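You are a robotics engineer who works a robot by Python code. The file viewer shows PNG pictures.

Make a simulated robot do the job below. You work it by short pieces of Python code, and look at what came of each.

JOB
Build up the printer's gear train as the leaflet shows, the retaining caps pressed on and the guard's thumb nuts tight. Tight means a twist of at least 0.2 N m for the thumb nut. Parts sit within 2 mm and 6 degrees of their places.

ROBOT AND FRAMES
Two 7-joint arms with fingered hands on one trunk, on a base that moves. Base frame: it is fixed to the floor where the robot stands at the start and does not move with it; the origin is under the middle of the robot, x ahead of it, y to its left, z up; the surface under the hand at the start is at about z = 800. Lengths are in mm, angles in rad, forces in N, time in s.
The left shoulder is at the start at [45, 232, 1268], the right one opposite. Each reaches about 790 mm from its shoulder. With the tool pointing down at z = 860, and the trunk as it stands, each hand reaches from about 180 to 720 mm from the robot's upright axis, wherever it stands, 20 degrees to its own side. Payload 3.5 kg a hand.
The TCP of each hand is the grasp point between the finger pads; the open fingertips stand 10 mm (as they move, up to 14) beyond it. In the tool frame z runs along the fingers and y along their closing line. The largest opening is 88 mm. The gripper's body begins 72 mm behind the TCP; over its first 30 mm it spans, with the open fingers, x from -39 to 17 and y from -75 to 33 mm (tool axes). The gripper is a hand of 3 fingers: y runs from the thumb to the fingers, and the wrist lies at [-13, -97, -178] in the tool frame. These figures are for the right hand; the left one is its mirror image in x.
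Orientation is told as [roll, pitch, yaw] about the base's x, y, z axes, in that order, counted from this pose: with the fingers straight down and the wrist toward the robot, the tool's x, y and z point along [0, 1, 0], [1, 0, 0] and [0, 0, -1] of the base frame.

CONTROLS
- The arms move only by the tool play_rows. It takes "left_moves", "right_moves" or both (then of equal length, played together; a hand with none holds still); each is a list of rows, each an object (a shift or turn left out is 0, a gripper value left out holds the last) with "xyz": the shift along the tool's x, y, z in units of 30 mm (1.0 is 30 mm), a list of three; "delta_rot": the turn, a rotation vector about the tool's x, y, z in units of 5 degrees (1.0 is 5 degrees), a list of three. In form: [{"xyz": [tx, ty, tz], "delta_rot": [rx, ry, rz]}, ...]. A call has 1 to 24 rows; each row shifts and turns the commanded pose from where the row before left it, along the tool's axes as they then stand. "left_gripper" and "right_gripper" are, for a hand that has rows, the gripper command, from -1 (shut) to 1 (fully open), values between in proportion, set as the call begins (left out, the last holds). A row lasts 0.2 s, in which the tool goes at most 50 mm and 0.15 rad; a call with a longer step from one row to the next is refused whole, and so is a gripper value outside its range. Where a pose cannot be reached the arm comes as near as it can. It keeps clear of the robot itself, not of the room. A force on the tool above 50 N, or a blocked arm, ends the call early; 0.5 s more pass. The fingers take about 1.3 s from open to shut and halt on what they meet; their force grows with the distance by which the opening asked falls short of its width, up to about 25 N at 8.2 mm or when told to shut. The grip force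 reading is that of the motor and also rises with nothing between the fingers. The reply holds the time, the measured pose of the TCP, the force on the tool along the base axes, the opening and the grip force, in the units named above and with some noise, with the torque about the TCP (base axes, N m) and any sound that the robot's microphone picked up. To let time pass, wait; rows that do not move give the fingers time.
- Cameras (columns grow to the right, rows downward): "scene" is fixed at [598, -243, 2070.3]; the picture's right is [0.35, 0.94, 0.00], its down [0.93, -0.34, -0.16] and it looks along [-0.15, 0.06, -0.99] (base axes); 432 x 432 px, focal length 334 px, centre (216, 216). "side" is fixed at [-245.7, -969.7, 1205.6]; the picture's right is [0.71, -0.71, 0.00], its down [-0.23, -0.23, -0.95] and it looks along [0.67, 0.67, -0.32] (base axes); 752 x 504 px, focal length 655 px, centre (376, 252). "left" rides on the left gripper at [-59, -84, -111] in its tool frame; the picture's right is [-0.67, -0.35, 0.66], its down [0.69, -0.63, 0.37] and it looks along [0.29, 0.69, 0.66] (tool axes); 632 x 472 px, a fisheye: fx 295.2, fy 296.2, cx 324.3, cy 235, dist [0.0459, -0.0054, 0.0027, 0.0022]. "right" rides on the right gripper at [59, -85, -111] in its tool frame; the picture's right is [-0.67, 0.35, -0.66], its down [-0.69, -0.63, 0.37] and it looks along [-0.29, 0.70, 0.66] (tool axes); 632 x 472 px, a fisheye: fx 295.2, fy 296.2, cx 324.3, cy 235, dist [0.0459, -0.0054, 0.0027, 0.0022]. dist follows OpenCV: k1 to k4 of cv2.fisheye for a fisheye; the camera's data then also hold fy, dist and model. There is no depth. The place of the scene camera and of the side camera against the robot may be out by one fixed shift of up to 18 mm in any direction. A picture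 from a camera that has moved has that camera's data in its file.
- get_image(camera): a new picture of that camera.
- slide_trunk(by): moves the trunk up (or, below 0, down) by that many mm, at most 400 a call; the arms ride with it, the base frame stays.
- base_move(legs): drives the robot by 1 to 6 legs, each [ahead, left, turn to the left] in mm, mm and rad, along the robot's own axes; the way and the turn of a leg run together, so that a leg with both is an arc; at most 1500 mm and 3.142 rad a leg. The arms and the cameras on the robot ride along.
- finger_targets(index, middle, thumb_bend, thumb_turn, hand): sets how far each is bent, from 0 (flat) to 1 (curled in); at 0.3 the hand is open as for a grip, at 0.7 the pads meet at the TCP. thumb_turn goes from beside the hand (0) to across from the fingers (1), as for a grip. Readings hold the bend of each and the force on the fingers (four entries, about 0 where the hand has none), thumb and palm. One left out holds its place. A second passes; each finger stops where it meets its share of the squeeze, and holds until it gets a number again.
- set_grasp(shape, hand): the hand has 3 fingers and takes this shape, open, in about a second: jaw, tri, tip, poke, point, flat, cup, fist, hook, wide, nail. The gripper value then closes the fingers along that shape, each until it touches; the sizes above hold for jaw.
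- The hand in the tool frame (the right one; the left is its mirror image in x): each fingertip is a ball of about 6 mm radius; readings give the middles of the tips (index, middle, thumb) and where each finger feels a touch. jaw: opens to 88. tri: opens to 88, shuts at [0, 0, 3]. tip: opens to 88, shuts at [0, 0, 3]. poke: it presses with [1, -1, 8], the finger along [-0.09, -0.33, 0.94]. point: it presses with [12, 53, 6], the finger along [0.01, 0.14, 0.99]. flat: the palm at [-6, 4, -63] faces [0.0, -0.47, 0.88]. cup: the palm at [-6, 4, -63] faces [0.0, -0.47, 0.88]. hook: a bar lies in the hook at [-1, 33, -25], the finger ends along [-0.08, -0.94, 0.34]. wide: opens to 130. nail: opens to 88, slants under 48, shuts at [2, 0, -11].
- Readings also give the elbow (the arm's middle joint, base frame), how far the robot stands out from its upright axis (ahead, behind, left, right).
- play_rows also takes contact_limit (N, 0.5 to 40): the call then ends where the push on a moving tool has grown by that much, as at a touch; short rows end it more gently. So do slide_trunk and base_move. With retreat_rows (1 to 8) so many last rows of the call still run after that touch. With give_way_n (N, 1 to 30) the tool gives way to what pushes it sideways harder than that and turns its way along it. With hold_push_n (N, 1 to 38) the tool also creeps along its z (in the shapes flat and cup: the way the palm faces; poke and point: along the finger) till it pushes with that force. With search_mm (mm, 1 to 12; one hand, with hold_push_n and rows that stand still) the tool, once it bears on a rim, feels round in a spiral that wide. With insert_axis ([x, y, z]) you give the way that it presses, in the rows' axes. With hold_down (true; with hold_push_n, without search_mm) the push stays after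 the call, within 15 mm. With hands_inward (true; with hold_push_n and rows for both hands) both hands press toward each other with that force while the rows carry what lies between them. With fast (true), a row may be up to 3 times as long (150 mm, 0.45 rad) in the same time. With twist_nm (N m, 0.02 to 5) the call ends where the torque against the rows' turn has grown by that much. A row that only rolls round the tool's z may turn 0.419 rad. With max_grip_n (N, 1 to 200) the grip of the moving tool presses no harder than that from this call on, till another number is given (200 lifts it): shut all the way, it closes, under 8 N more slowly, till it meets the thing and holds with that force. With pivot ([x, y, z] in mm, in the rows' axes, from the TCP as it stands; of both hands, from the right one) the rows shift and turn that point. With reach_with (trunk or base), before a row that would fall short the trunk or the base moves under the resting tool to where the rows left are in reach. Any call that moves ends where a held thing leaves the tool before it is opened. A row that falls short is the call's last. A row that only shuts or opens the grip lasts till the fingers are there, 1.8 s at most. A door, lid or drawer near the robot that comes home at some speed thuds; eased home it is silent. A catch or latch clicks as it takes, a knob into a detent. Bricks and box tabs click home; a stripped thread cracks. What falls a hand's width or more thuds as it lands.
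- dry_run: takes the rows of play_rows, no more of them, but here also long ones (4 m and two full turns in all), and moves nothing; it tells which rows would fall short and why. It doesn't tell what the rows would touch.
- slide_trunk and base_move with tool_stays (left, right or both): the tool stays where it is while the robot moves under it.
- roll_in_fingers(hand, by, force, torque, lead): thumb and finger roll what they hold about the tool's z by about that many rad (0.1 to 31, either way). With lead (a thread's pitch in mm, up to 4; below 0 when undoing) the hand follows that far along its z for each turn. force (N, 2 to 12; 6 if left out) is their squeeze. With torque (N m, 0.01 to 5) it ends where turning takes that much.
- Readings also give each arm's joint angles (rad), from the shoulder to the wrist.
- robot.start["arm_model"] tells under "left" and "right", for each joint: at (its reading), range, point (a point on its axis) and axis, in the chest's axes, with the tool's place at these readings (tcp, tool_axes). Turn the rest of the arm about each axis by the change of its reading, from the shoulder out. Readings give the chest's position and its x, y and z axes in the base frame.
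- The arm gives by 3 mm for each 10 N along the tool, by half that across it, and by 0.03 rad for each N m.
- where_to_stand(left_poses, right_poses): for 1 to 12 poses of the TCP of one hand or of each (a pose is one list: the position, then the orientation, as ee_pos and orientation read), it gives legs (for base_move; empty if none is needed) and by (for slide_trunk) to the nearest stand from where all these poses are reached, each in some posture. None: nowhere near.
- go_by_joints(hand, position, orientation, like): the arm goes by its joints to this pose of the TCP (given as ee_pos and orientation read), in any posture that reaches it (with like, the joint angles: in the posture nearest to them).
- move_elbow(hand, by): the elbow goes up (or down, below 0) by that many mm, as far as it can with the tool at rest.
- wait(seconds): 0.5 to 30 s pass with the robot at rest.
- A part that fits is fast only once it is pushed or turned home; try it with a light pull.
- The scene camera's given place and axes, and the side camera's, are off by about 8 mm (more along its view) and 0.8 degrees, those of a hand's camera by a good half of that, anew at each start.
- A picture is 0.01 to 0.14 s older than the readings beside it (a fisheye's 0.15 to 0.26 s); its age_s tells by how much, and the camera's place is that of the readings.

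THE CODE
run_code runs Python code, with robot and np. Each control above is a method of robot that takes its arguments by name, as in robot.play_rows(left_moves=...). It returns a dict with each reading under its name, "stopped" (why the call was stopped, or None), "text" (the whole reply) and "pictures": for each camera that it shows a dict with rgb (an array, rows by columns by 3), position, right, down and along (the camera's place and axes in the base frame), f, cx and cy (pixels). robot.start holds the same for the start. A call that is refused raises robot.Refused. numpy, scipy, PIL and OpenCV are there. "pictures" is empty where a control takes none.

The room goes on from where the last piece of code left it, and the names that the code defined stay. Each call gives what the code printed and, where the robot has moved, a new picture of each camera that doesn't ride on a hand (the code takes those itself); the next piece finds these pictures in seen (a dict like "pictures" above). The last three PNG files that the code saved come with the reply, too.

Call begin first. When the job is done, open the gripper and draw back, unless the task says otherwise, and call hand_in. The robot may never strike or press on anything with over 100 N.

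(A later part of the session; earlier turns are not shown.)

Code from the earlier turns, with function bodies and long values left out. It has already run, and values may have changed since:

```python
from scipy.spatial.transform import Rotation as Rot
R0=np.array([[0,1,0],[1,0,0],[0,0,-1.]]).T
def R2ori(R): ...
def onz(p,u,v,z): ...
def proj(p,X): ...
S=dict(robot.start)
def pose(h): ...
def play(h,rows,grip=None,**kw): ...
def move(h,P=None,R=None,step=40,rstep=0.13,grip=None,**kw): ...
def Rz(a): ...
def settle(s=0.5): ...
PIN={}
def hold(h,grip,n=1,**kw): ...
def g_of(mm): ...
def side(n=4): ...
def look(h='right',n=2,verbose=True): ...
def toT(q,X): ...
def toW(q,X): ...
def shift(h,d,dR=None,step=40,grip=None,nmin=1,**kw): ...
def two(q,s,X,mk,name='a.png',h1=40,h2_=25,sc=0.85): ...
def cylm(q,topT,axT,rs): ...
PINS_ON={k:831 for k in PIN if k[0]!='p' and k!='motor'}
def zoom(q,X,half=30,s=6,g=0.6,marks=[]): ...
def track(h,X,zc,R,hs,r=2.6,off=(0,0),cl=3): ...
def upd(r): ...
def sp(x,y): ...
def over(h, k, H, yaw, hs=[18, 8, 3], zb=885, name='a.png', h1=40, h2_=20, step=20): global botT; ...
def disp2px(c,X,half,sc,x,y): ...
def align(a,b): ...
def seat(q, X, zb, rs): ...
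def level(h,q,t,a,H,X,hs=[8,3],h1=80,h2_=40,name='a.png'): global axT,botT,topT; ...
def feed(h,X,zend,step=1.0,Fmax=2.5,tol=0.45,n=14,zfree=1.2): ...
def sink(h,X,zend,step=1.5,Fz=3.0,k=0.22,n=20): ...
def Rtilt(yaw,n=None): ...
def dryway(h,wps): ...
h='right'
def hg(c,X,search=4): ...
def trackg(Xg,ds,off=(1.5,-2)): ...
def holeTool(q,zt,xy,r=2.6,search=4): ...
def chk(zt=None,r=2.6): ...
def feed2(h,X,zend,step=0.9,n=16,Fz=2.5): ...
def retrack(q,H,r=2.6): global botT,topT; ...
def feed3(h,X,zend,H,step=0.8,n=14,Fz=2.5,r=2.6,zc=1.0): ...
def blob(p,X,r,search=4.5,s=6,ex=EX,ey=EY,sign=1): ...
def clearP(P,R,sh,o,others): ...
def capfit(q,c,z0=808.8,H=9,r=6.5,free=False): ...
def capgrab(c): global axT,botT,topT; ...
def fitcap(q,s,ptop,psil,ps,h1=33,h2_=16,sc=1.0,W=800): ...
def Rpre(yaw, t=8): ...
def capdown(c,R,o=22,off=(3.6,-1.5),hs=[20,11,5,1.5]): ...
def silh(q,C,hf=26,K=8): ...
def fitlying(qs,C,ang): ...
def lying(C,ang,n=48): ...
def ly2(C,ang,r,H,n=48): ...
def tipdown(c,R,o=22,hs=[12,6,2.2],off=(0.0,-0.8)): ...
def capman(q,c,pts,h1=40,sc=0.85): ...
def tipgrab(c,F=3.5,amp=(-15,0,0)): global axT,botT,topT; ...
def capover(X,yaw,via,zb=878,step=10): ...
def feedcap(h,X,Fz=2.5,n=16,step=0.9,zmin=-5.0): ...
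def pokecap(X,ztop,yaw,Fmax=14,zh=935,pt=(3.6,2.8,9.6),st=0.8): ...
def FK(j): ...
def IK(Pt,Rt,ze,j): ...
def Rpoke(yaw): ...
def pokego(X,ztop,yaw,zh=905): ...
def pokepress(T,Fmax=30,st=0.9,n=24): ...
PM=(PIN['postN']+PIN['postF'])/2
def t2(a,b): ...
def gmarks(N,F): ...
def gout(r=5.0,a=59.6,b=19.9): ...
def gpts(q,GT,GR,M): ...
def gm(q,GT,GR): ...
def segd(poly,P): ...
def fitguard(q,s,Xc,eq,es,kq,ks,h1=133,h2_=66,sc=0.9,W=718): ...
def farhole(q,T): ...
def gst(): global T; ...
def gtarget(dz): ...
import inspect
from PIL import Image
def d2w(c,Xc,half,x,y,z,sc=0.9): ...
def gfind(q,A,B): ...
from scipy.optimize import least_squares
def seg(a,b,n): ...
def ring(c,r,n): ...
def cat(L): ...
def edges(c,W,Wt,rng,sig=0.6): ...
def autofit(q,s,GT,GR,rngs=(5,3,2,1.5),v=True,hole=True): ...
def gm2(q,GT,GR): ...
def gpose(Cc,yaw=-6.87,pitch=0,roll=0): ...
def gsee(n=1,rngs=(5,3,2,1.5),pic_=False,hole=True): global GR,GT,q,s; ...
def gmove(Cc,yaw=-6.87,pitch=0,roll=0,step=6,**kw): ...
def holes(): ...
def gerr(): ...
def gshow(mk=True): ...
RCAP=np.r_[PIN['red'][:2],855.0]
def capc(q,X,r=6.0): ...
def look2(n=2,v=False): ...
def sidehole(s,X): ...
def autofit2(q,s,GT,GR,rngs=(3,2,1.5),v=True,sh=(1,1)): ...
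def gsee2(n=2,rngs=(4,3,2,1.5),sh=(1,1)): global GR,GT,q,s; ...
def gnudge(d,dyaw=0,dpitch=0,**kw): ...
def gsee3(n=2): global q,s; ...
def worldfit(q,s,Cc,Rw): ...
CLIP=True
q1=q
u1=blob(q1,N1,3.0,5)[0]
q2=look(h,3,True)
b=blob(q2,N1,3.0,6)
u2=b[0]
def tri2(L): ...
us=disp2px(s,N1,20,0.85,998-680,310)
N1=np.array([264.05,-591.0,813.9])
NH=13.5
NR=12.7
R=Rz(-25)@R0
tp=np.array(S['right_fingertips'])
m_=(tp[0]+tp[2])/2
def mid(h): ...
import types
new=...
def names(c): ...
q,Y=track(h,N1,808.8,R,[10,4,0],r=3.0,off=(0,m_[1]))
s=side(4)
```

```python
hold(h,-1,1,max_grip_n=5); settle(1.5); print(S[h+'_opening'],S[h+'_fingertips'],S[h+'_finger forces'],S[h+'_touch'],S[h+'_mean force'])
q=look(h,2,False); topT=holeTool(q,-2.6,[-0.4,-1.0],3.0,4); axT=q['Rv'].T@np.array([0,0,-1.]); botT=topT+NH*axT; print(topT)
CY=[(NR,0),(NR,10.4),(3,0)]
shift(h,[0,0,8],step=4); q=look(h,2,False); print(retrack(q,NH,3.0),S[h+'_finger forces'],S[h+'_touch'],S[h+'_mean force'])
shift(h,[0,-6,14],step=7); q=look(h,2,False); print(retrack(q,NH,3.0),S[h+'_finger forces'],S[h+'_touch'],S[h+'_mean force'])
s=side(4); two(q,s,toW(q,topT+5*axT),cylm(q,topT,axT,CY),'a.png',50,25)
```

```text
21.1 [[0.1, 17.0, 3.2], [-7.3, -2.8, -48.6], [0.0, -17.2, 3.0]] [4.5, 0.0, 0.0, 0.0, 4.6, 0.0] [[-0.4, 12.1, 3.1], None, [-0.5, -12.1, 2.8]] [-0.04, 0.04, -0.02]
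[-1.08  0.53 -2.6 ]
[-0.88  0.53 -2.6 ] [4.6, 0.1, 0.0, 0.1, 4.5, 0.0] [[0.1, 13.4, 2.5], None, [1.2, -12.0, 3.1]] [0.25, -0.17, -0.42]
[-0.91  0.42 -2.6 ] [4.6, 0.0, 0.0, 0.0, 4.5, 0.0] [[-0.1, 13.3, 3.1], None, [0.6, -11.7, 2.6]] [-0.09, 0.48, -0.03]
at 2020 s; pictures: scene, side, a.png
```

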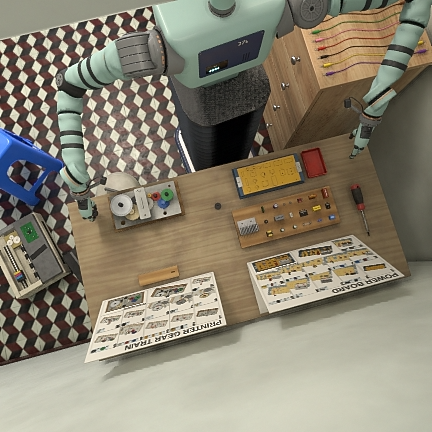

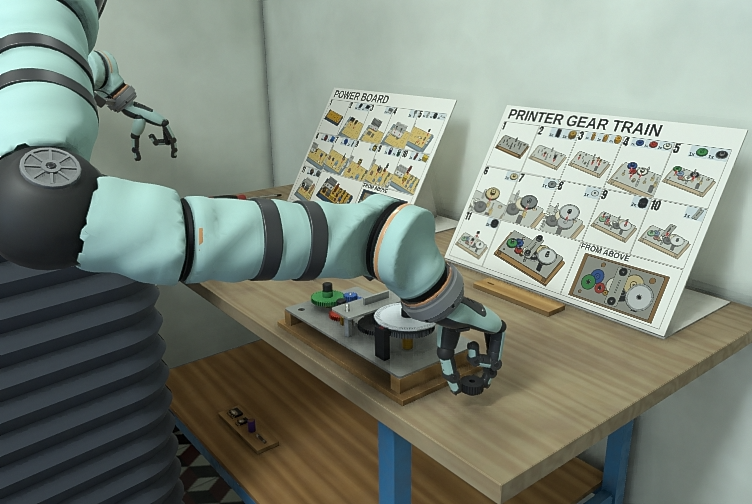

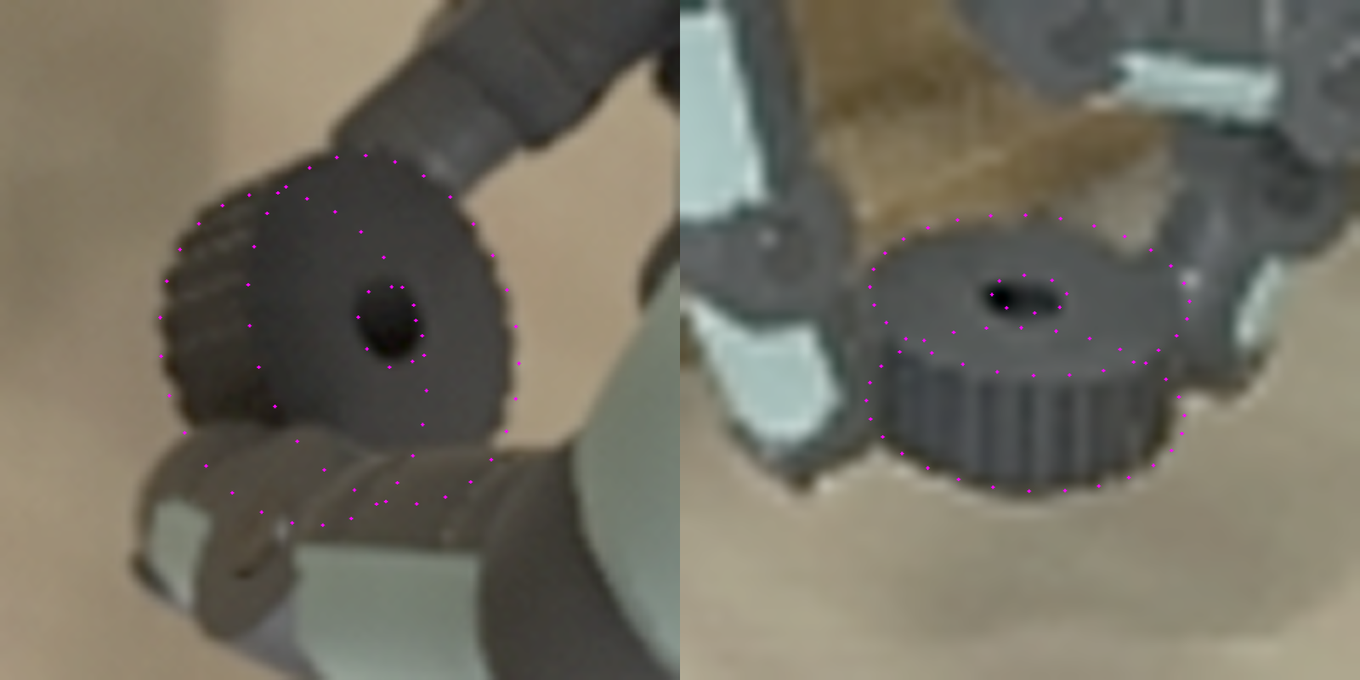

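```python
print(PINS_ON)
R=Rz(-60)@R0; XN=PIN['postN']
print(dryway(h,[(np.array([264,-597,920]),pose(h)[1]),(np.array([257,-408,920]),R),(np.array([257,-408,875]),R),(np.array([257,-408,875]),Rz(-100)@R0)]))
q,s=over(h,'postN',NH,-60,hs=[18,10],zb=908,h1=66,h2_=30,step=18); print(retrack(q,NH,3.0),S['right_joint angles'])
```

```text
{}
every row is in reach
right fingertips at the last pose, as now bent (base frame): [[253.0, -425.0, 872.0], [249.0, -405.0, 924.0], [259.0, -393.0, 873.0]]
  at [-1.17  1.45 17.1 ] d [-0.38  0.11 -0.03] F [-0.13, 0.11, -0.27]
  at [ 1.32 -1.5  10.21] d [-0.13  0.7  -0.59] F [0.29, 0.23, -0.16]
elbow [-76.0, -396.8, 1002.8] [4.8, 0.1, 0.0, 0.0, 5.0, 0.0]
[-0.67  0.64 -2.6 ] [-0.37, 0.552, 0.051, 2.403, 0.668, -2.1, 1.902]
at 2029 s; pictures: scene, side, a.png
```

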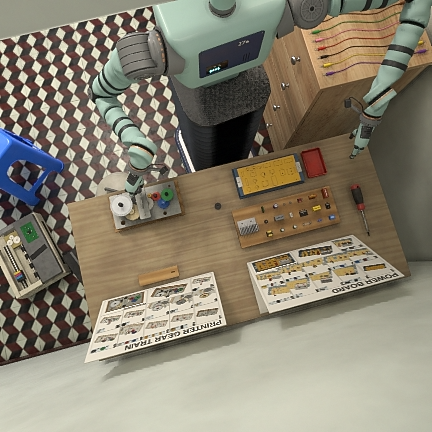

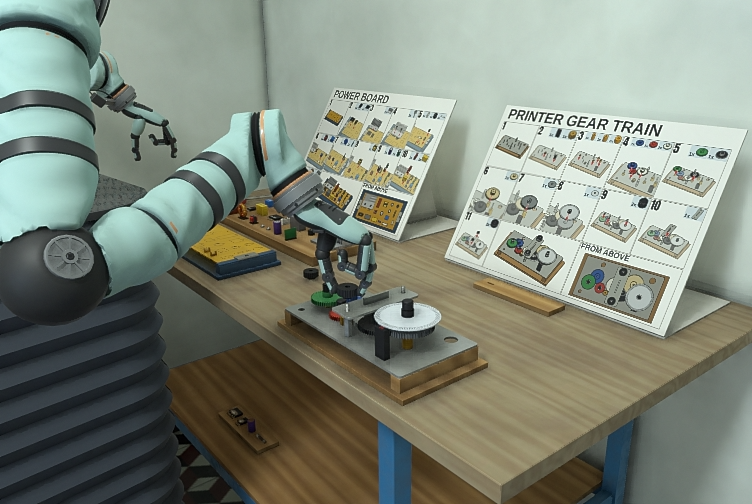

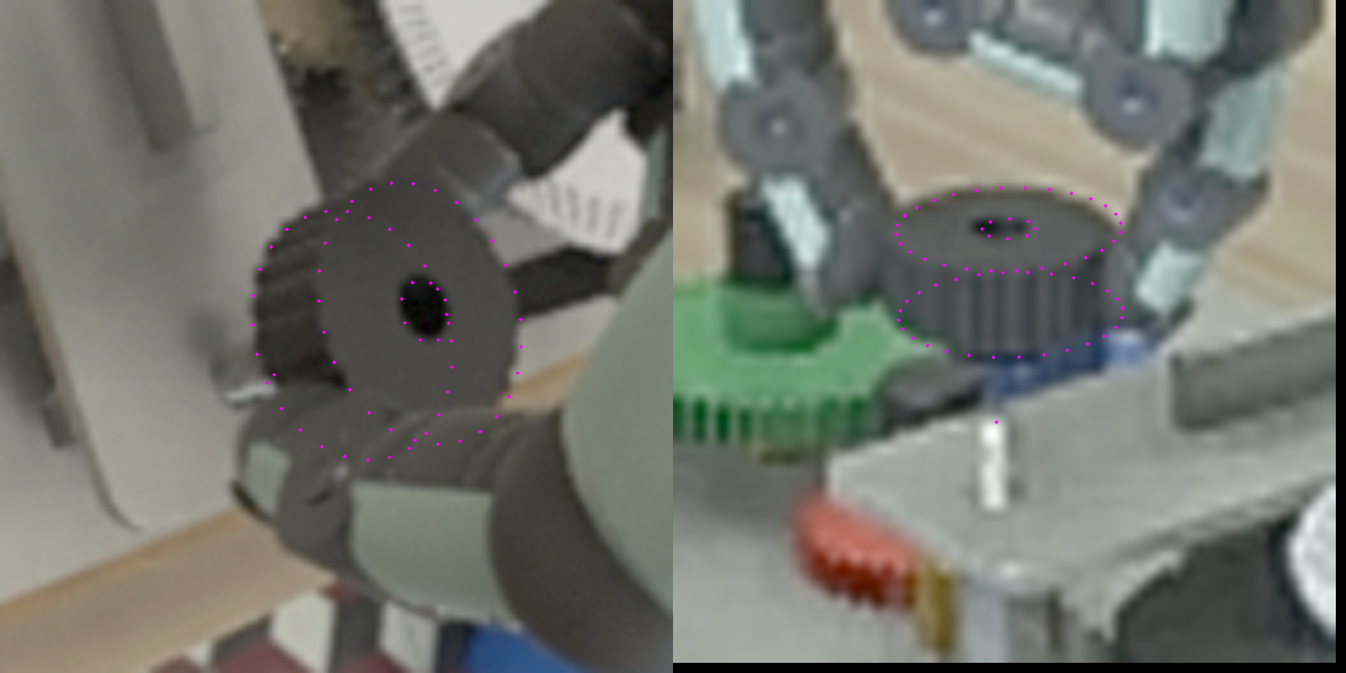

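```python
def look3(n=2,v=False):
    global CLIP
    c0=CLIP; CLIP=False
    try: q=look2(n,v)
    except Exception as e: print('look2 failed',repr(e)[:60]); q=look(h,n,False)
    CLIP=c0; return q
def nutsee(X,n=2,v=True,show=False,useside=True):
    global q,s,topT,botT
    q=look3(n); s=side(n+1); retrack(q,NH,3.0); Wt=toW(q,topT); uq=proj(q,Wt)
    o=sidehole(s,Wt) if useside else None
    if o is not None:
        so=least_squares(lambda Y:np.r_[(proj(q,Y)-uq)/0.6,(proj(s,Y)-o[0])/[0.35,0.6],(Y[2]-Wt[2])/0.7],Wt); Y=so.x
    else: Y=Wt
    b=Y+NH*(q['Rv']@axT)
    if v: print('  t',round(S['time'],1),'hand',(toW(q,botT)-X).round(2),'both',(b-X).round(2),'topT',topT,'F',S['right_mean force'],S['right_finger forces'][0],S['right_opening'])
    if show: two(q,s,Wt+[0,0,-10],cylm(q,topT,axT,CY)+[X,X-[0,0,9.5]],'a.png',57,25)
    return b-X
q=look3(2,True)
e=nutsee(XN)
for z in (5,2):
    shift(h,np.r_[-e[:2],z-e[2]],step=3); e=nutsee(XN,show=True)
```

```text
loc 8 10 [-1.05  1.2  -0.42  0.84  0.74  0.82] cap r 5.5 0.11 res [ 0.1  0.1 -0.3 -0.3  0.1  0.5  0.1 -0.   0.1  0.  -0.4 -0.2  0.1  0.  -0.5 -0.2 -0.4  0.6  0.4 -0.1]
  t 2030.2 hand [ 0.75 -1.15 10.42] both [ 0.66 -0.8  10.62] topT [-0.67  0.63 -2.6 ] F [0.07, -0.54, 0.06] 4.9 21.8
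  t 2031.4 hand [0.1  0.42 4.57] both [0.01 0.7  4.73] topT [-0.7   0.62 -2.6 ] F [0.19, 0.21, -0.01] 4.8 21.8
  t 2032.6 hand [-0.18 -0.44  1.96] both [-0.25 -0.03  2.23] topT [-0.75  0.53 -2.6 ] F [-0.38, 0.0, -0.47] 4.9 21.8
at 2033 s; pictures: scene, side, a.png
```

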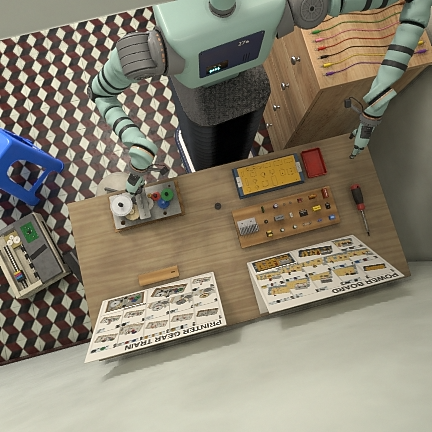

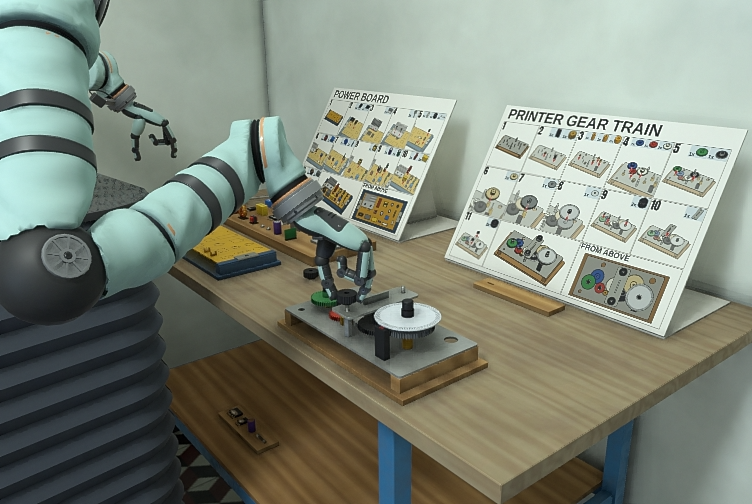

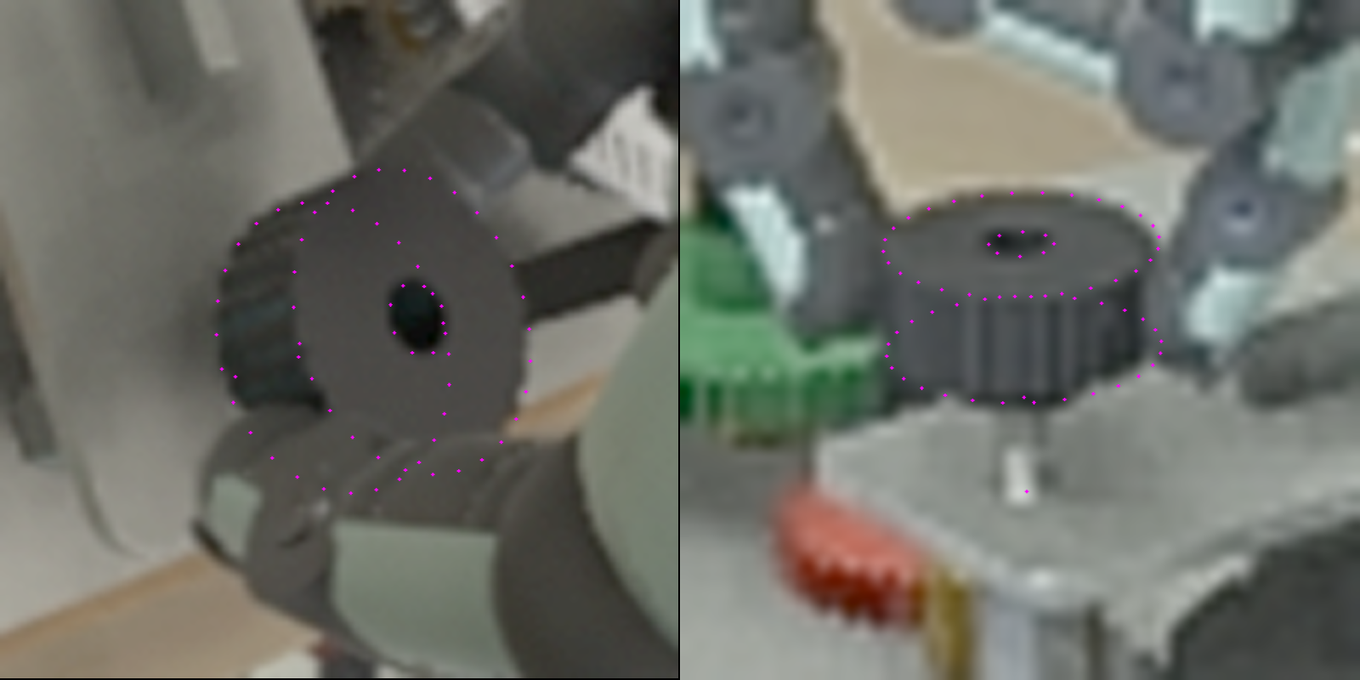

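```python
def nutfeed(X,e,F=2.0,n=12,step=1.2,useside=True):
    for i in range(n):
        shift(h,np.r_[-0.6*e[:2],-step]); e=nutsee(X,1,useside=useside); f=np.array(S['right_mean force'])
        if f[2]>F or np.linalg.norm(f[:2])>3 or e[2]<-9: break
    return e
e=nutfeed(XN,e); e=nutsee(XN,show=True)
```

```text
t 2033.7 hand [-0.32 -0.3   0.55] both [-0.36  0.06  0.8 ] topT [-0.74  0.59 -2.6 ] F [0.18, 0.08, -0.25] 4.9 21.8
  t 2034.5 hand [ 0.24 -1.05 -0.75] both [ 0.15 -0.49 -0.37] topT [-0.66  0.61 -2.6 ] F [0.32, 0.15, 0.0] 5.0 21.8
  t 2035.7 hand [ 0.   -0.16 -2.1 ] both [-0.07  0.44 -1.68] topT [-0.41  0.32 -2.6 ] F [0.36, -0.68, 0.23] 4.9 21.5
  t 2036.7 hand [ 0.   -0.13 -3.39] both [-0.06 -0.22 -3.52] topT [-0.3  -0.32 -2.6 ] F [0.34, -0.56, -1.15] 4.5 21.2
  t 2037.7 hand [-0.03 -0.62 -3.79] both [-0.08 -0.38 -3.63] topT [-0.71  0.32 -2.6 ] F [0.05, -1.87, 0.48] 5.5 21.1
  t 2038.5 hand [ 0.21 -1.23 -4.53] both [ 0.19 -0.43 -3.9 ] topT [-1.25  0.71 -2.6 ] F [-0.96, -1.27, 1.65] 5.5 21.1
  t 2039.3 hand [ 0.13 -1.67 -5.38] both [ 0.19 -0.47 -4.36] topT [-1.64  1.23 -2.6 ] F [-0.4, -2.12, 3.13] 5.5 21.6
  t 2039.8 hand [ 0.19 -1.77 -5.4 ] both [ 0.24 -0.48 -4.32] topT [-1.64  1.26 -2.6 ] F [-0.74, -1.95, 3.05] 5.5 21.6
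at 2040 s; pictures: scene, side, a.png
```

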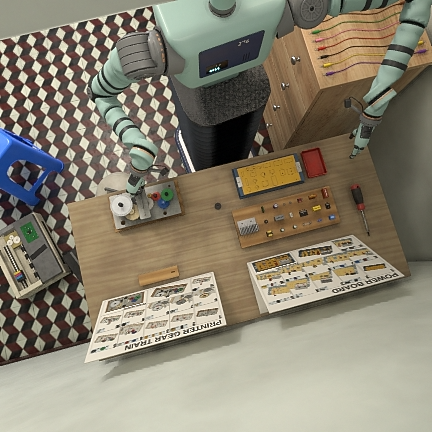

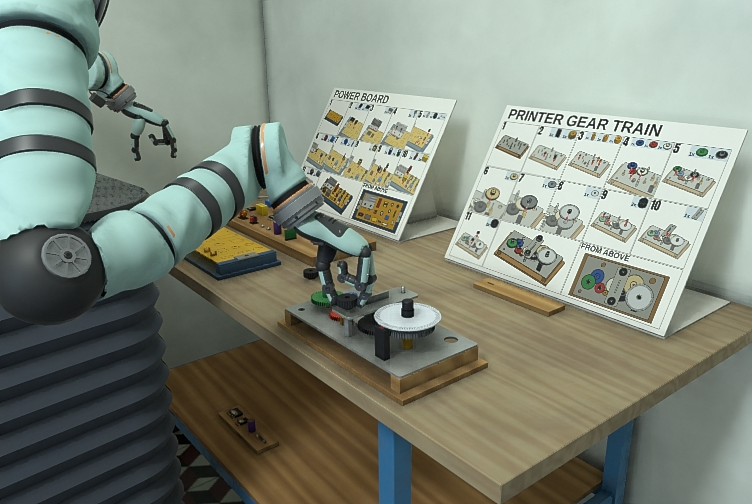

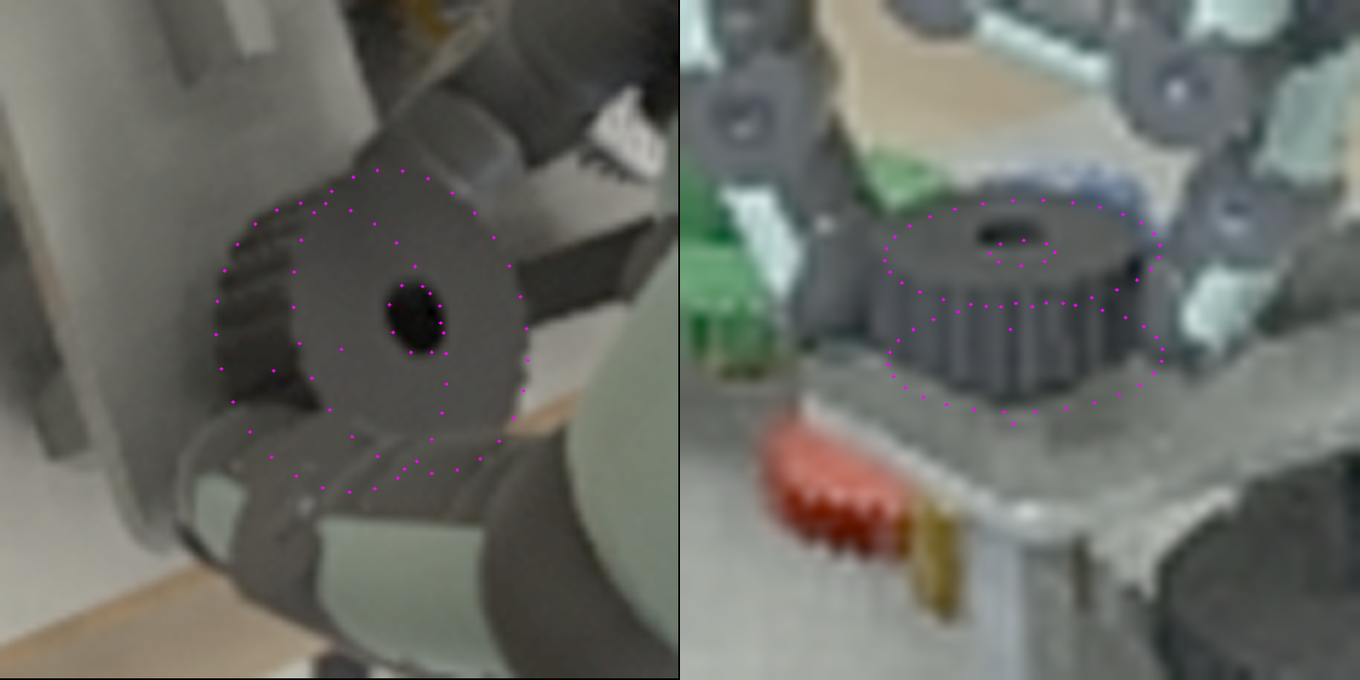

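```python
print(q['Pv']-XN,np.degrees(R2ori(q['Rv'])),toT(q,XN),S['right_fingertips'])
shift(h,[-0.2,-0.7,0]); e=nutsee(XN); print(toT(q,XN))
rows=[{'xyz':[0,0,0],'delta_rot':[0,0,1.0]}]*7
r=play(h,rows,None,hold_push_n=2.5,twist_nm=0.12); print(r['stopped'],S['right_moment'],S['right_wrist_force'])
e=nutsee(XN,show=True); print(np.degrees(R2ori(q['Rv'])),S['right_moment'],S['right_fingertips'],S['right_joint angles'])
```

```text
[1.01 0.16 5.49] [ -0.09  -0.05 -59.81] [-0.94 -0.38  5.49] [[-0.7, 17.5, 3.1], [-7.0, -2.3, -48.2], [1.5, -17.1, 2.9]]
  t 2040.7 hand [-0.11 -2.09 -5.65] both [-0.02 -0.68 -4.43] topT [-1.37  1.55 -2.6 ] F [0.66, -1.29, 4.67] 5.9 21.7
[-0.25 -0.21  5.24]
None [-0.03, 0.0, 0.03] [0.5, -3.3, 2.1]
  t 2043.0 hand [-0.55 -1.43 -5.06] both [-0.22 -0.74 -4.37] topT [-0.94  2.25 -2.6 ] F [0.9, -2.58, 2.3] 6.6 21.8
[ -0.34   0.04 -94.79] [-0.03, -0.01, 0.02] [[0.9, 17.0, 3.0], [-7.0, -2.3, -48.2], [-0.2, -16.3, 2.4]] [-0.145, 0.077, 0.182, 2.25, 0.426, -2.512, 2.197]
at 2043 s; pictures: scene, side, a.png
```

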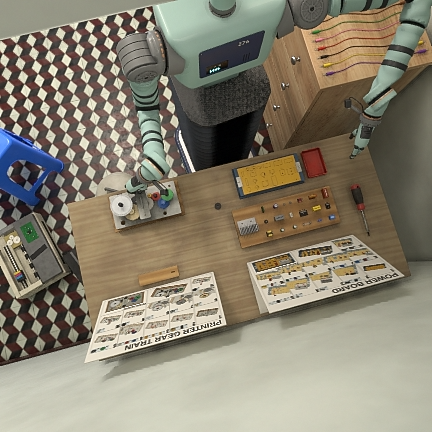

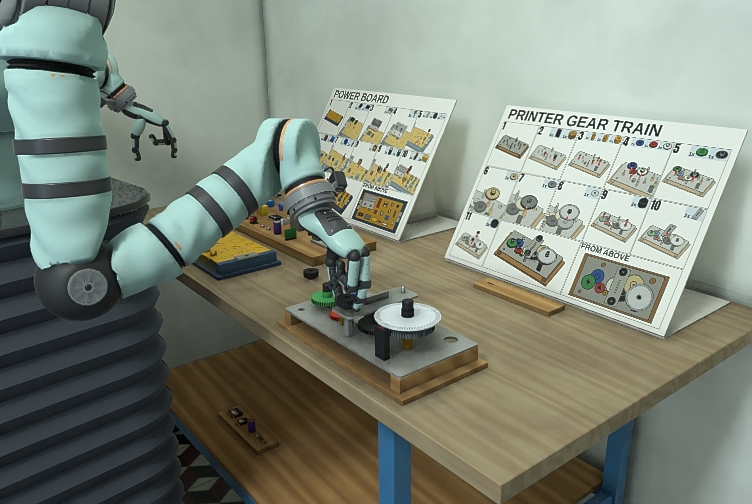

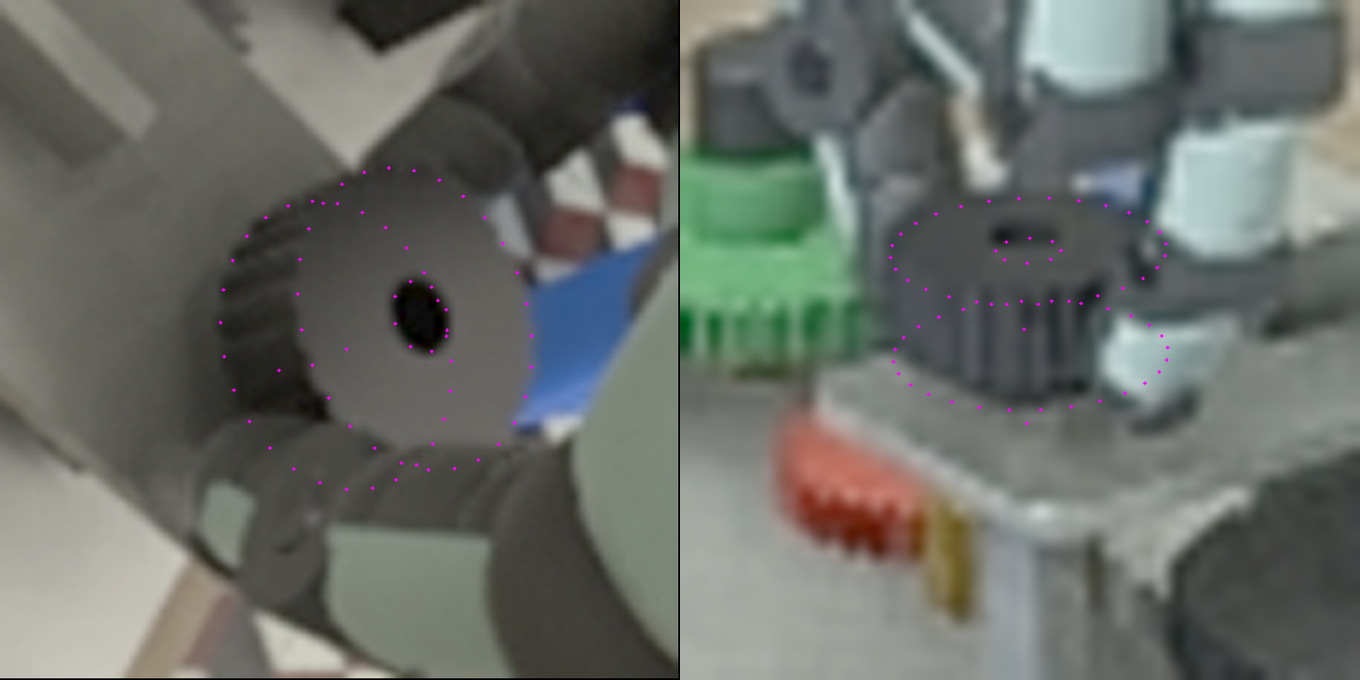

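```python
def nuth(X,n=4,z0=None):
    # height of the nut's top from the side camera, taking it to be on the stud's axis
    global s
    s=side(n); z0=ZT if z0 is None else z0; o=sidehole(s,np.r_[X[:2],z0])
    so=least_squares(lambda z:proj(s,np.r_[X[:2],z[0]])-o[0],[z0]); return round(so.x[0],2),so.fun.round(2)
def centre(X,z,yaw,tol=0.45):
    global q
    for i in range(5):
        q=look3(1); m=mid(h); e=np.r_[X[:2],z]-toW(q,[0,m[1],m[2]]); dR=Rz(yaw)@R0@q['Rv'].T; an=np.linalg.norm(Rot.from_matrix(dR).as_rotvec())
        if np.linalg.norm(e[:2])<tol and abs(e[2])<0.6 and an<0.02: break
        shift(h,e*(1 if np.linalg.norm(e)>1.5 else 0.7),dR if an>0.008 else None,step=5)
    print('  centred',e.round(2),S['right_mean force'],S['right_elbow'])
hold(h,g_of(33),3); settle(); ZT=882.8; print(nuth(XN))
centre(XN,878.0,-65); print(nuth(XN))
r=upd(robot.roll_in_fingers(hand=h,by=6.28,force=6,torque=0.1,lead=0.8))
print([l for l in r['text'].split('\n') if not l.startswith(('left','chest','stands','trunk','robot'))])
settle(); print(nuth(XN)); q=look3(2); two(q,s,np.r_[XN[:2],875],seat(q,XN,ZT-10.4,[(NR,0),(NR,10.4),(3,10.4)]),'a.png',57,25)
```

```text
(np.float64(882.89), array([-0.1,  0. ]))
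  centred [ 0.06 -0.11 -0.22] [0.2, -0.33, 0.05] [-69.7, -366.3, 986.9]
(np.float64(882.76), array([-0.13,  0.  ]))
['time: 2072.7', 'right_ee_pos: [258.3, -408.3, 880.4]', 'right_orientation: [-0.004, -0.007, -1.139]', 'right_wrist_force: [-0.2, -0.7, 0.4]', 'right_mean force: [0.57, -0.95, 0.19]', 'right_moment: [0.02, -0.03, 0.03]', 'right_opening: 24.4', 'right_grasp_force: 0.1', 'right_shape: tip', 'right_bend: [0.57, 0.94, 0.61, 1.0]', 'right_finger forces: [0.1, 0.0, 0.0, 0.0, 0.0, 0.0]', 'right_fingertips: [[7.2, 19.7, 3.2], [-7.2, -1.7, -42.1], [-6.6, -20.0, 3.1]]', 'right_joint angles: [-0.349, 0.443, 0.051, 2.36, 0.574, -2.124, 1.909]', 'right_elbow: [-67.9, -366.6, 986.3]', 'stops so far: 2', 'fingers rolled: 6.266', 'strokes: 10']
(np.float64(881.36), array([-0.12,  0.  ]))
at 2074 s; pictures: scene, side, a.png
```

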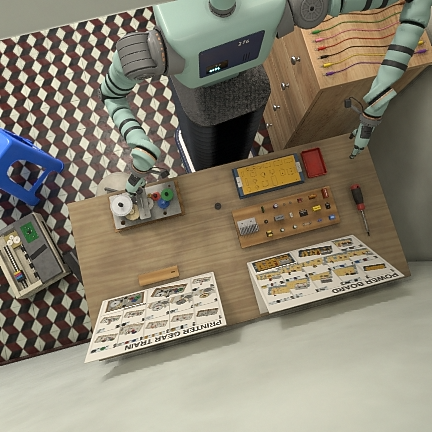

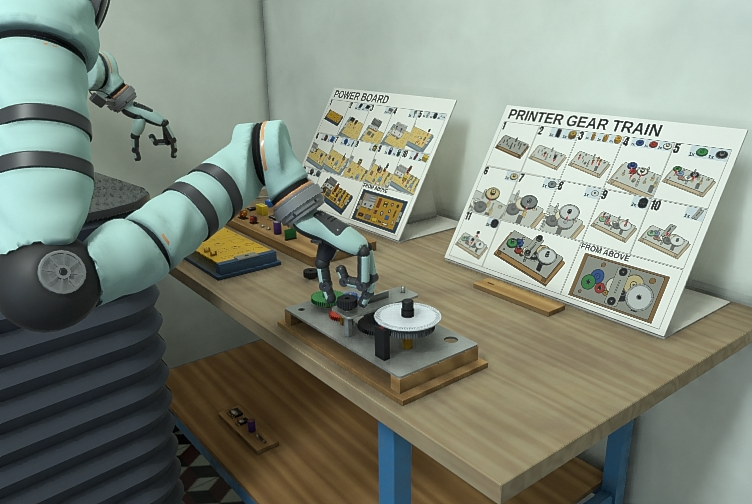

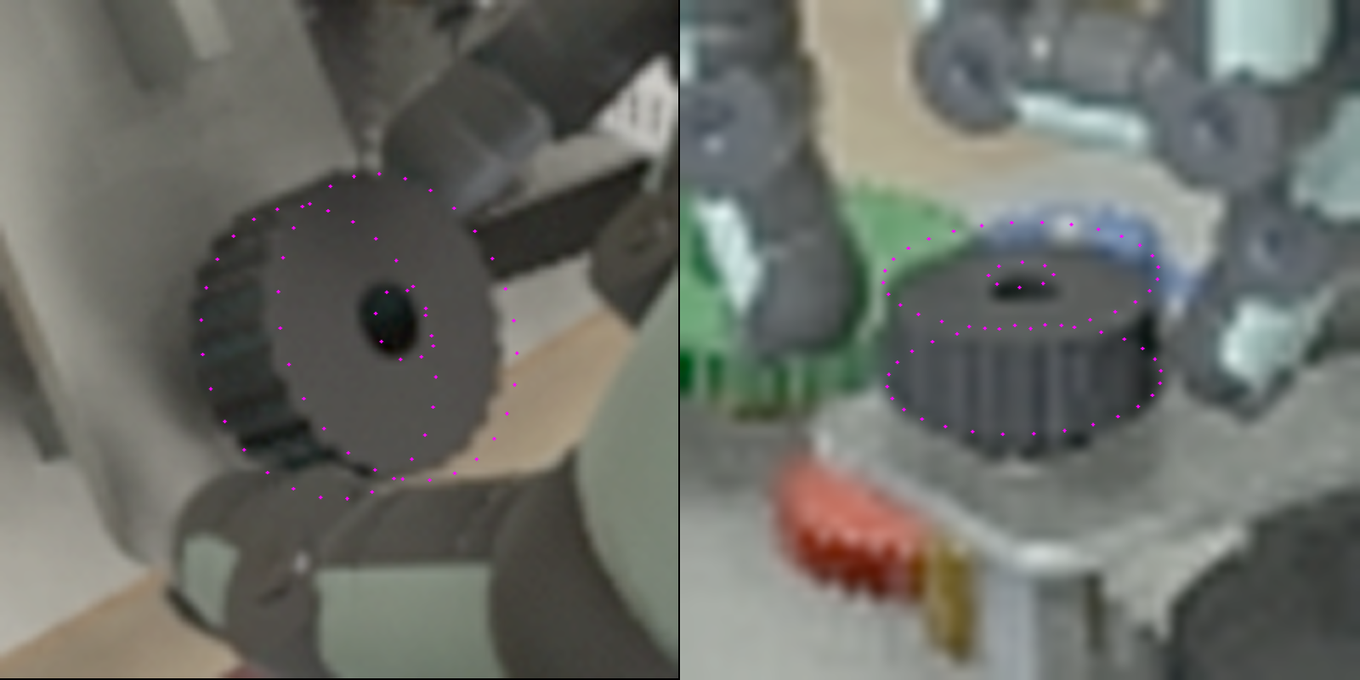

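```python
def roll(by,torque,lead,force=6):
    r=upd(robot.roll_in_fingers(hand=h,by=by,force=force,torque=torque,lead=lead))
    print([l for l in r['text'].split('\n') if not l.startswith(('left','chest','stands','trunk','robot','right_bend','right_shape','right_joint','right_wrist','right_grasp'))]); settle(); return r
ZT=881.4; centre(XN,ZT-5,-65)
r=roll(12.6,0.1,1.3); ZT=nuth(XN,z0=ZT-2.6)[0]; print(ZT,nuth(XN))
q=look3(2); two(q,s,np.r_[XN[:2],875],seat(q,XN,ZT-10.4,[(NR,0),(NR,10.4),(3,10.4)]),'a.png',57,25)
```

```text
centred [-0.08  0.34 -0.12] [0.0, -0.5, -0.11] [-69.7, -366.8, 987.8]
['time: 2124.2', 'right_ee_pos: [257.2, -408.7, 877.0]', 'right_orientation: [-0.007, -0.004, -1.139]', 'right_moment: [0.01, 0.02, 0.03]', 'right_opening: 44.2', 'right_finger forces: [0.0, 0.1, 0.0, 0.0, 0.0, 0.0]', 'right_fingertips: [[0.3, 27.0, 2.7], [-6.7, -3.0, -40.2], [-0.1, -29.0, 1.9]]', 'right_elbow: [-69.7, -366.8, 987.8]', 'stops so far: 2', 'fingers rolled: 12.06', 'strokes: 18', 'stopped: the twist at the wrist rose to the torque asked for']
878.83 (np.float64(878.82), array([-0.12,  0.  ]))
at 2125 s; pictures: scene, side, a.png
```

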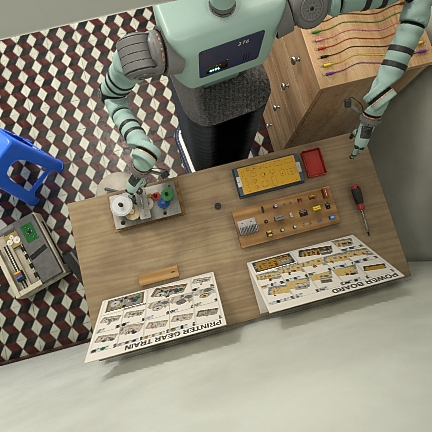

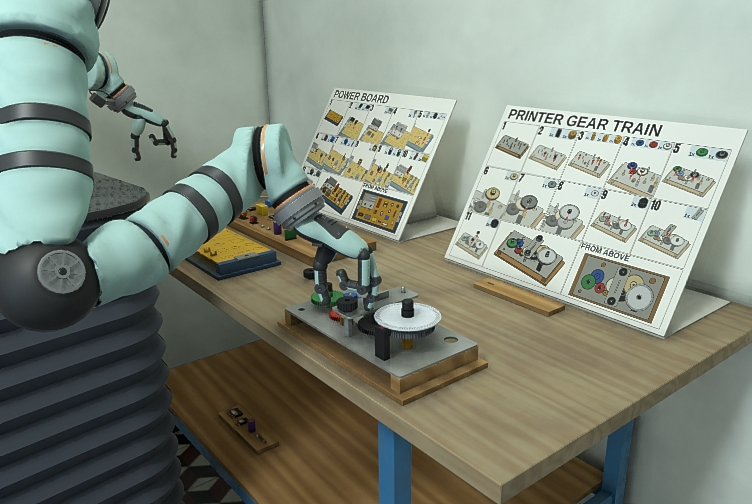

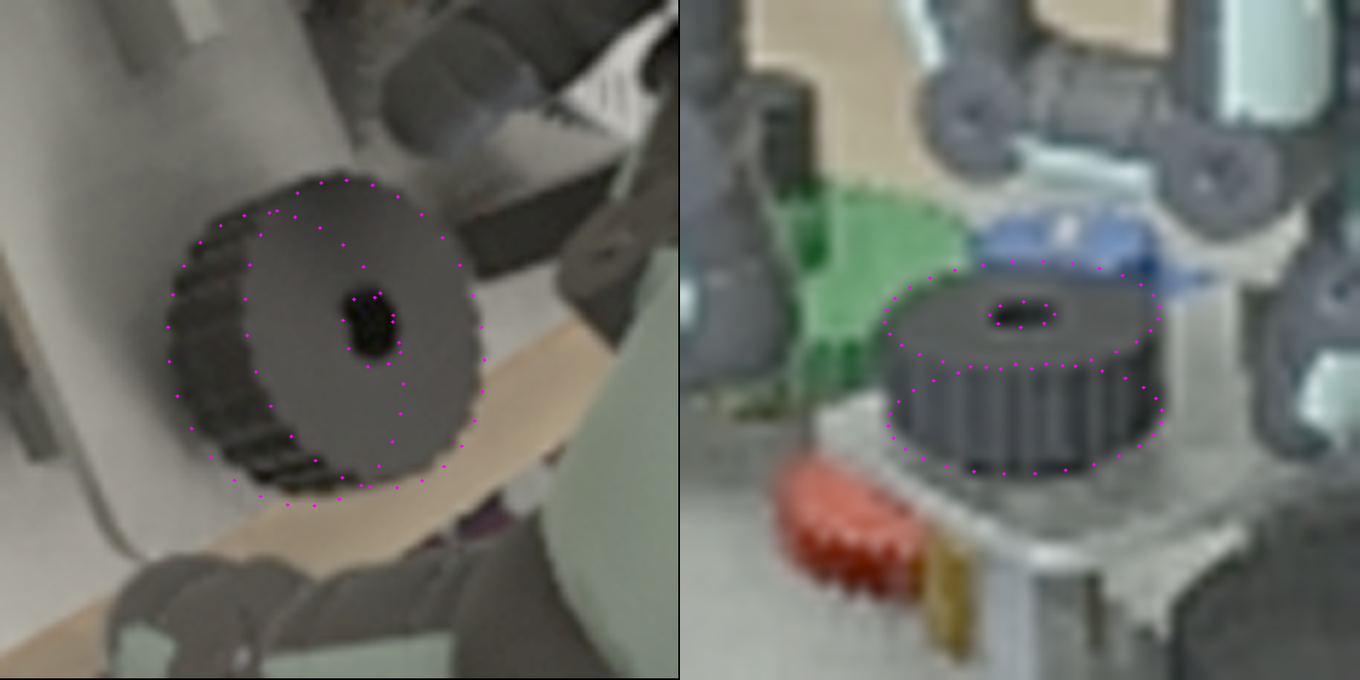

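```python
def moment(n=4):
    M=[]
    for i in range(n): settle(0.5); M.append(S['right_moment'])
    return np.mean(M,0).round(3)
hold(h,g_of(32),3); settle(); centre(XN,ZT-5,-55); M0=moment(); print('M0',M0)
hold(h,-1,4,max_grip_n=22); settle(1.5); print(S['right_opening'],S['right_fingertips'],S['right_finger forces'],S['right_touch'],S['right_mean force'],moment(2))
y0=np.degrees(R2ori(pose(h)[1]))[2]
for i in range(10):
    r=play(h,[{'xyz':[0,0,0],'delta_rot':[0,0,0.4]}]*2,None,twist_nm=0.3); M=moment(2)
    print(i,round(np.degrees(R2ori(pose(h)[1]))[2]-y0,1),M,S['right_mean force'],S['right_finger forces'][0],S['right_fingertips'][0],S['right_fingertips'][2],r['stopped'])
    if abs(M[2]-M0[2])>=0.27 or r['stopped']: break
```

```text
centred [ 0.31 -0.17  0.29] [0.07, -0.53, -0.33] [-87.1, -403.6, 1014.2]
M0 [-0.01  0.    0.01]
19.0 [[1.6, 15.8, 2.9], [-6.3, -1.4, -48.7], [1.0, -15.0, 2.2]] [22.0, 0.0, 0.0, 0.0, 20.8, 0.0] [[1.1, 13.3, 2.6], None, [0.5, -12.3, 2.3]] [-0.32, -1.68, 0.21] [-0.02 -0.01 -0.06]
0 -3.6 [-0.04  0.   -0.04] [0.05, -2.43, 0.49] 22.6 [1.6, 15.8, 2.9] [0.5, -15.4, 2.2] None
1 -7.4 [-0.04  0.    0.01] [1.5, -2.65, 0.36] 22.0 [1.6, 15.8, 2.9] [-1.3, -15.0, 2.2] None
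2 -11.5 [-0.04 -0.01  0.14] [1.81, -2.4, -0.12] 22.6 [0.7, 15.7, 3.0] [-1.3, -15.0, 2.2] None
3 -15.5 [-0.03  0.02  0.18] [0.72, -2.71, -0.15] 22.8 [0.7, 15.7, 3.0] [-0.5, -14.8, 1.3] None
4 -19.4 [-0.05 -0.01  0.17] [0.63, -3.44, 0.03] 23.2 [0.7, 15.7, 3.0] [-0.5, -14.8, 1.3] None
5 -23.2 [-0.03  0.01  0.2 ] [0.38, -2.5, -0.16] 23.2 [0.7, 15.7, 3.0] [-0.5, -14.8, 1.3] None
6 -27.3 [-0.04 -0.02  0.21] [0.81, -2.68, 0.28] 23.3 [0.7, 15.7, 3.0] [-0.5, -14.8, 1.3] None
7 -31.2 [-0.06 -0.04  0.21] [0.53, -3.89, -0.22] 23.6 [0.7, 15.7, 3.0] [-0.5, -14.8, 1.3] None
8 -35.3 [-0.01 -0.03  0.23] [0.49, -3.18, 0.71] 23.3 [0.7, 15.7, 3.0] [-0.5, -14.8, 1.3] None
9 -39.2 [-0.06 -0.03  0.22] [0.26, -3.66, 0.71] 24.0 [1.3, 15.8, 2.7] [-0.5, -14.8, 1.3] None
at 2154 s; pictures: scene, side
```

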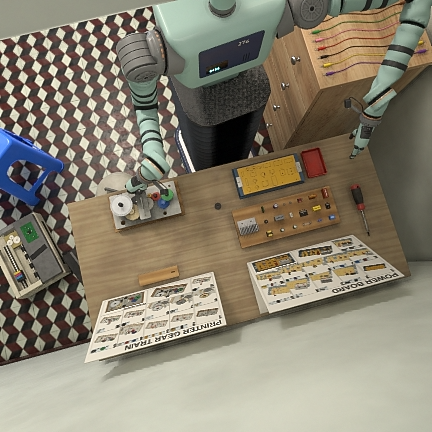

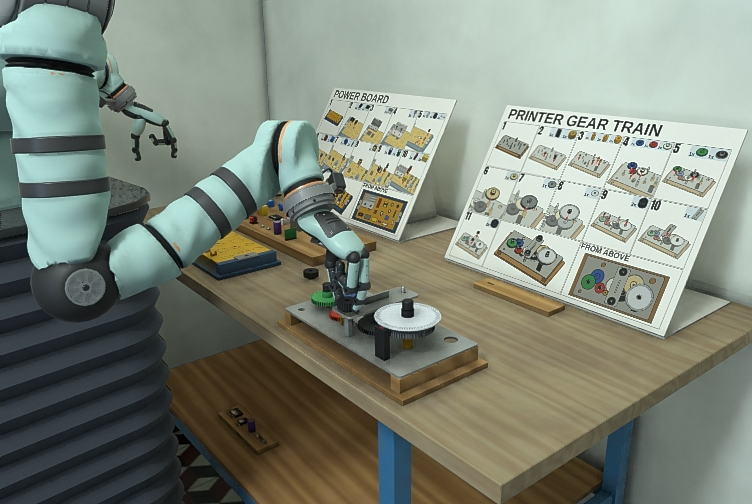

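```python
def stroke(X,z,yaw0,target=0.29,n=10):
    hold(h,g_of(32),4); settle(); centre(X,z,yaw0); M0=moment(); print('M0',M0)
    hold(h,-1,4,max_grip_n=24); settle(1.5); print(S['right_opening'],S['right_finger forces'],S['right_touch'],S['right_mean force'],moment(2))
    y0=np.degrees(R2ori(pose(h)[1]))[2]
    for i in range(n):
        r=play(h,[{'xyz':[0,0,0],'delta_rot':[0,0,0.4]}]*2,None,twist_nm=0.35); M=moment(3)
        print(i,round(np.degrees(R2ori(pose(h)[1]))[2]-y0,1),M,S['right_mean force'],S['right_finger forces'][0],S['right_fingertips'][0],S['right_fingertips'][2],r['stopped'])
        if M[2]>=target or r['stopped']: break
    return M
M=stroke(XN,ZT-5,-52)
```

```text
centred [-0.15 -0.17 -0.47] [0.14, 0.19, -0.07] [-88.2, -415.9, 1025.7]
M0 [-0.01  0.02 -0.01]
16.7 [23.2, 0.0, 0.0, 0.0, 21.9, 0.1] [[0.5, 13.1, 3.3], None, [0.2, -11.9, 3.1]] [1.13, -1.0, 0.35] [0.01 0.03 0.  ]
0 -3.8 [-0.01  0.01  0.05] [1.34, -1.39, 0.81] 25.4 [0.1, 15.9, 2.9] [-1.0, -15.2, 2.6] None
1 -7.8 [-0.03 -0.03  0.14] [1.1, -1.15, 0.99] 24.6 [0.7, 15.8, 2.4] [-0.2, -14.5, 1.7] None
2 -11.3 [-0.02 -0.02  0.2 ] [0.91, -0.1, -0.21] 23.6 [0.3, 15.7, 2.2] [1.3, -16.0, 2.1] None
3 -15.2 [-0.01 -0.02  0.22] [1.03, -2.6, 0.48] 24.8 [0.3, 15.7, 2.2] [1.3, -16.0, 2.1] None
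4 -19.4 [-0.04 -0.03  0.24] [1.23, -2.35, 0.44] 25.5 [0.4, 15.6, 3.5] [1.3, -16.0, 2.1] None
5 -23.5 [-0.05 -0.04  0.24] [0.69, -2.82, 0.12] 25.5 [0.7, 16.4, 4.7] [0.2, -16.2, 2.4] None
6 -28.0 [-0.03 -0.01  0.03] [9.31, -17.07, 0.38] 25.4 [0.6, 9.1, 1.7] [7.6, 10.9, -8.7] None
7 -31.9 [-0.01 -0.01  0.05] [10.33, -17.41, 0.03] 26.0 [0.6, 9.1, 1.7] [7.6, 10.9, -8.7] None
8 -36.2 [-0.03 -0.04  0.07] [10.61, -17.86, -0.04] 27.1 [0.6, 9.1, 1.7] [8.8, 9.5, -7.7] None
9 -39.9 [-0.05 -0.02  0.06] [12.29, -20.42, -0.25] 30.1 [0.6, 9.1, 1.7] [8.8, 9.5, -7.7] None
at 2191 s; pictures: scene, side
```

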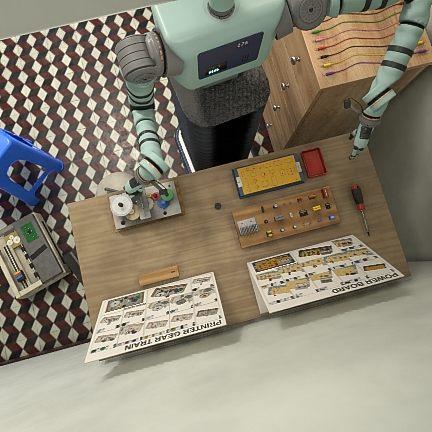

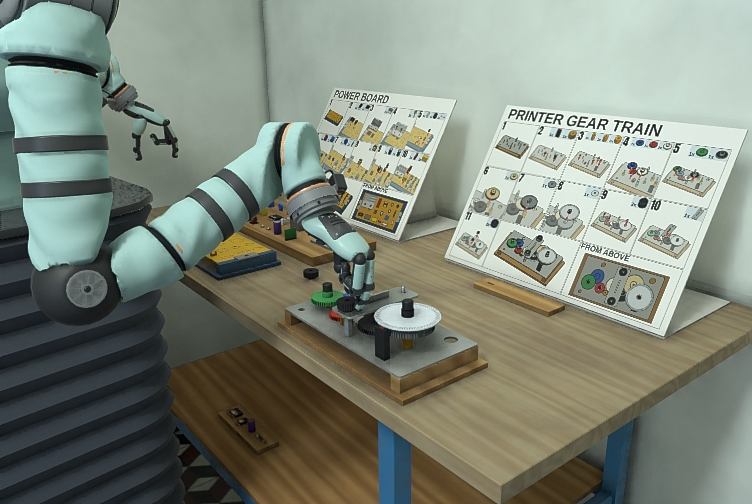

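```python
hold(h,g_of(36),5); settle(1.0); print(S['right_fingertips'],S['right_finger forces'],S['right_mean force'])
shift(h,[0,0,25],step=8); move(h,[258,-408,915],Rz(-60)@R0,step=10)
q=look3(3,True); print(nuth(XN))
mk=seat(q,XN,ZT-10.4,[(NR,0),(NR,10.4),(3,10.4)])+[np.array([PIN['postF'],PIN['blue'],RCAP,[283.83,-485.66,892]])]
two(q,s,np.r_[PM[:2],865]-[15,0,0],mk,'a.png',133,66,0.9)
```

```text
[[-0.1, 23.9, 2.5], [-7.9, -3.3, -40.8], [0.1, -24.8, 2.6]] [0.0, 0.0, 0.0, 0.0, 0.0, 0.0] [0.25, -0.02, 0.04]
  loc 11 13 [ 0.11  1.31 -0.54  1.21  0.82 -0.16] cap r 5.54 0.09 res [ 0.3  0.2 -0.1 -0.1 -1.1  0.1  0.4  0.5  0.3  0.5  0.3  0.   0.3  0.1 -0.2 -0.1 -1.   0.1  0.3  0.1 -0.2 -0.2 -0.6  0.   0.3 -0.5]
(np.float64(878.8), array([-0.15,  0.  ]))
at 2198 s; pictures: scene, side, a.png
```

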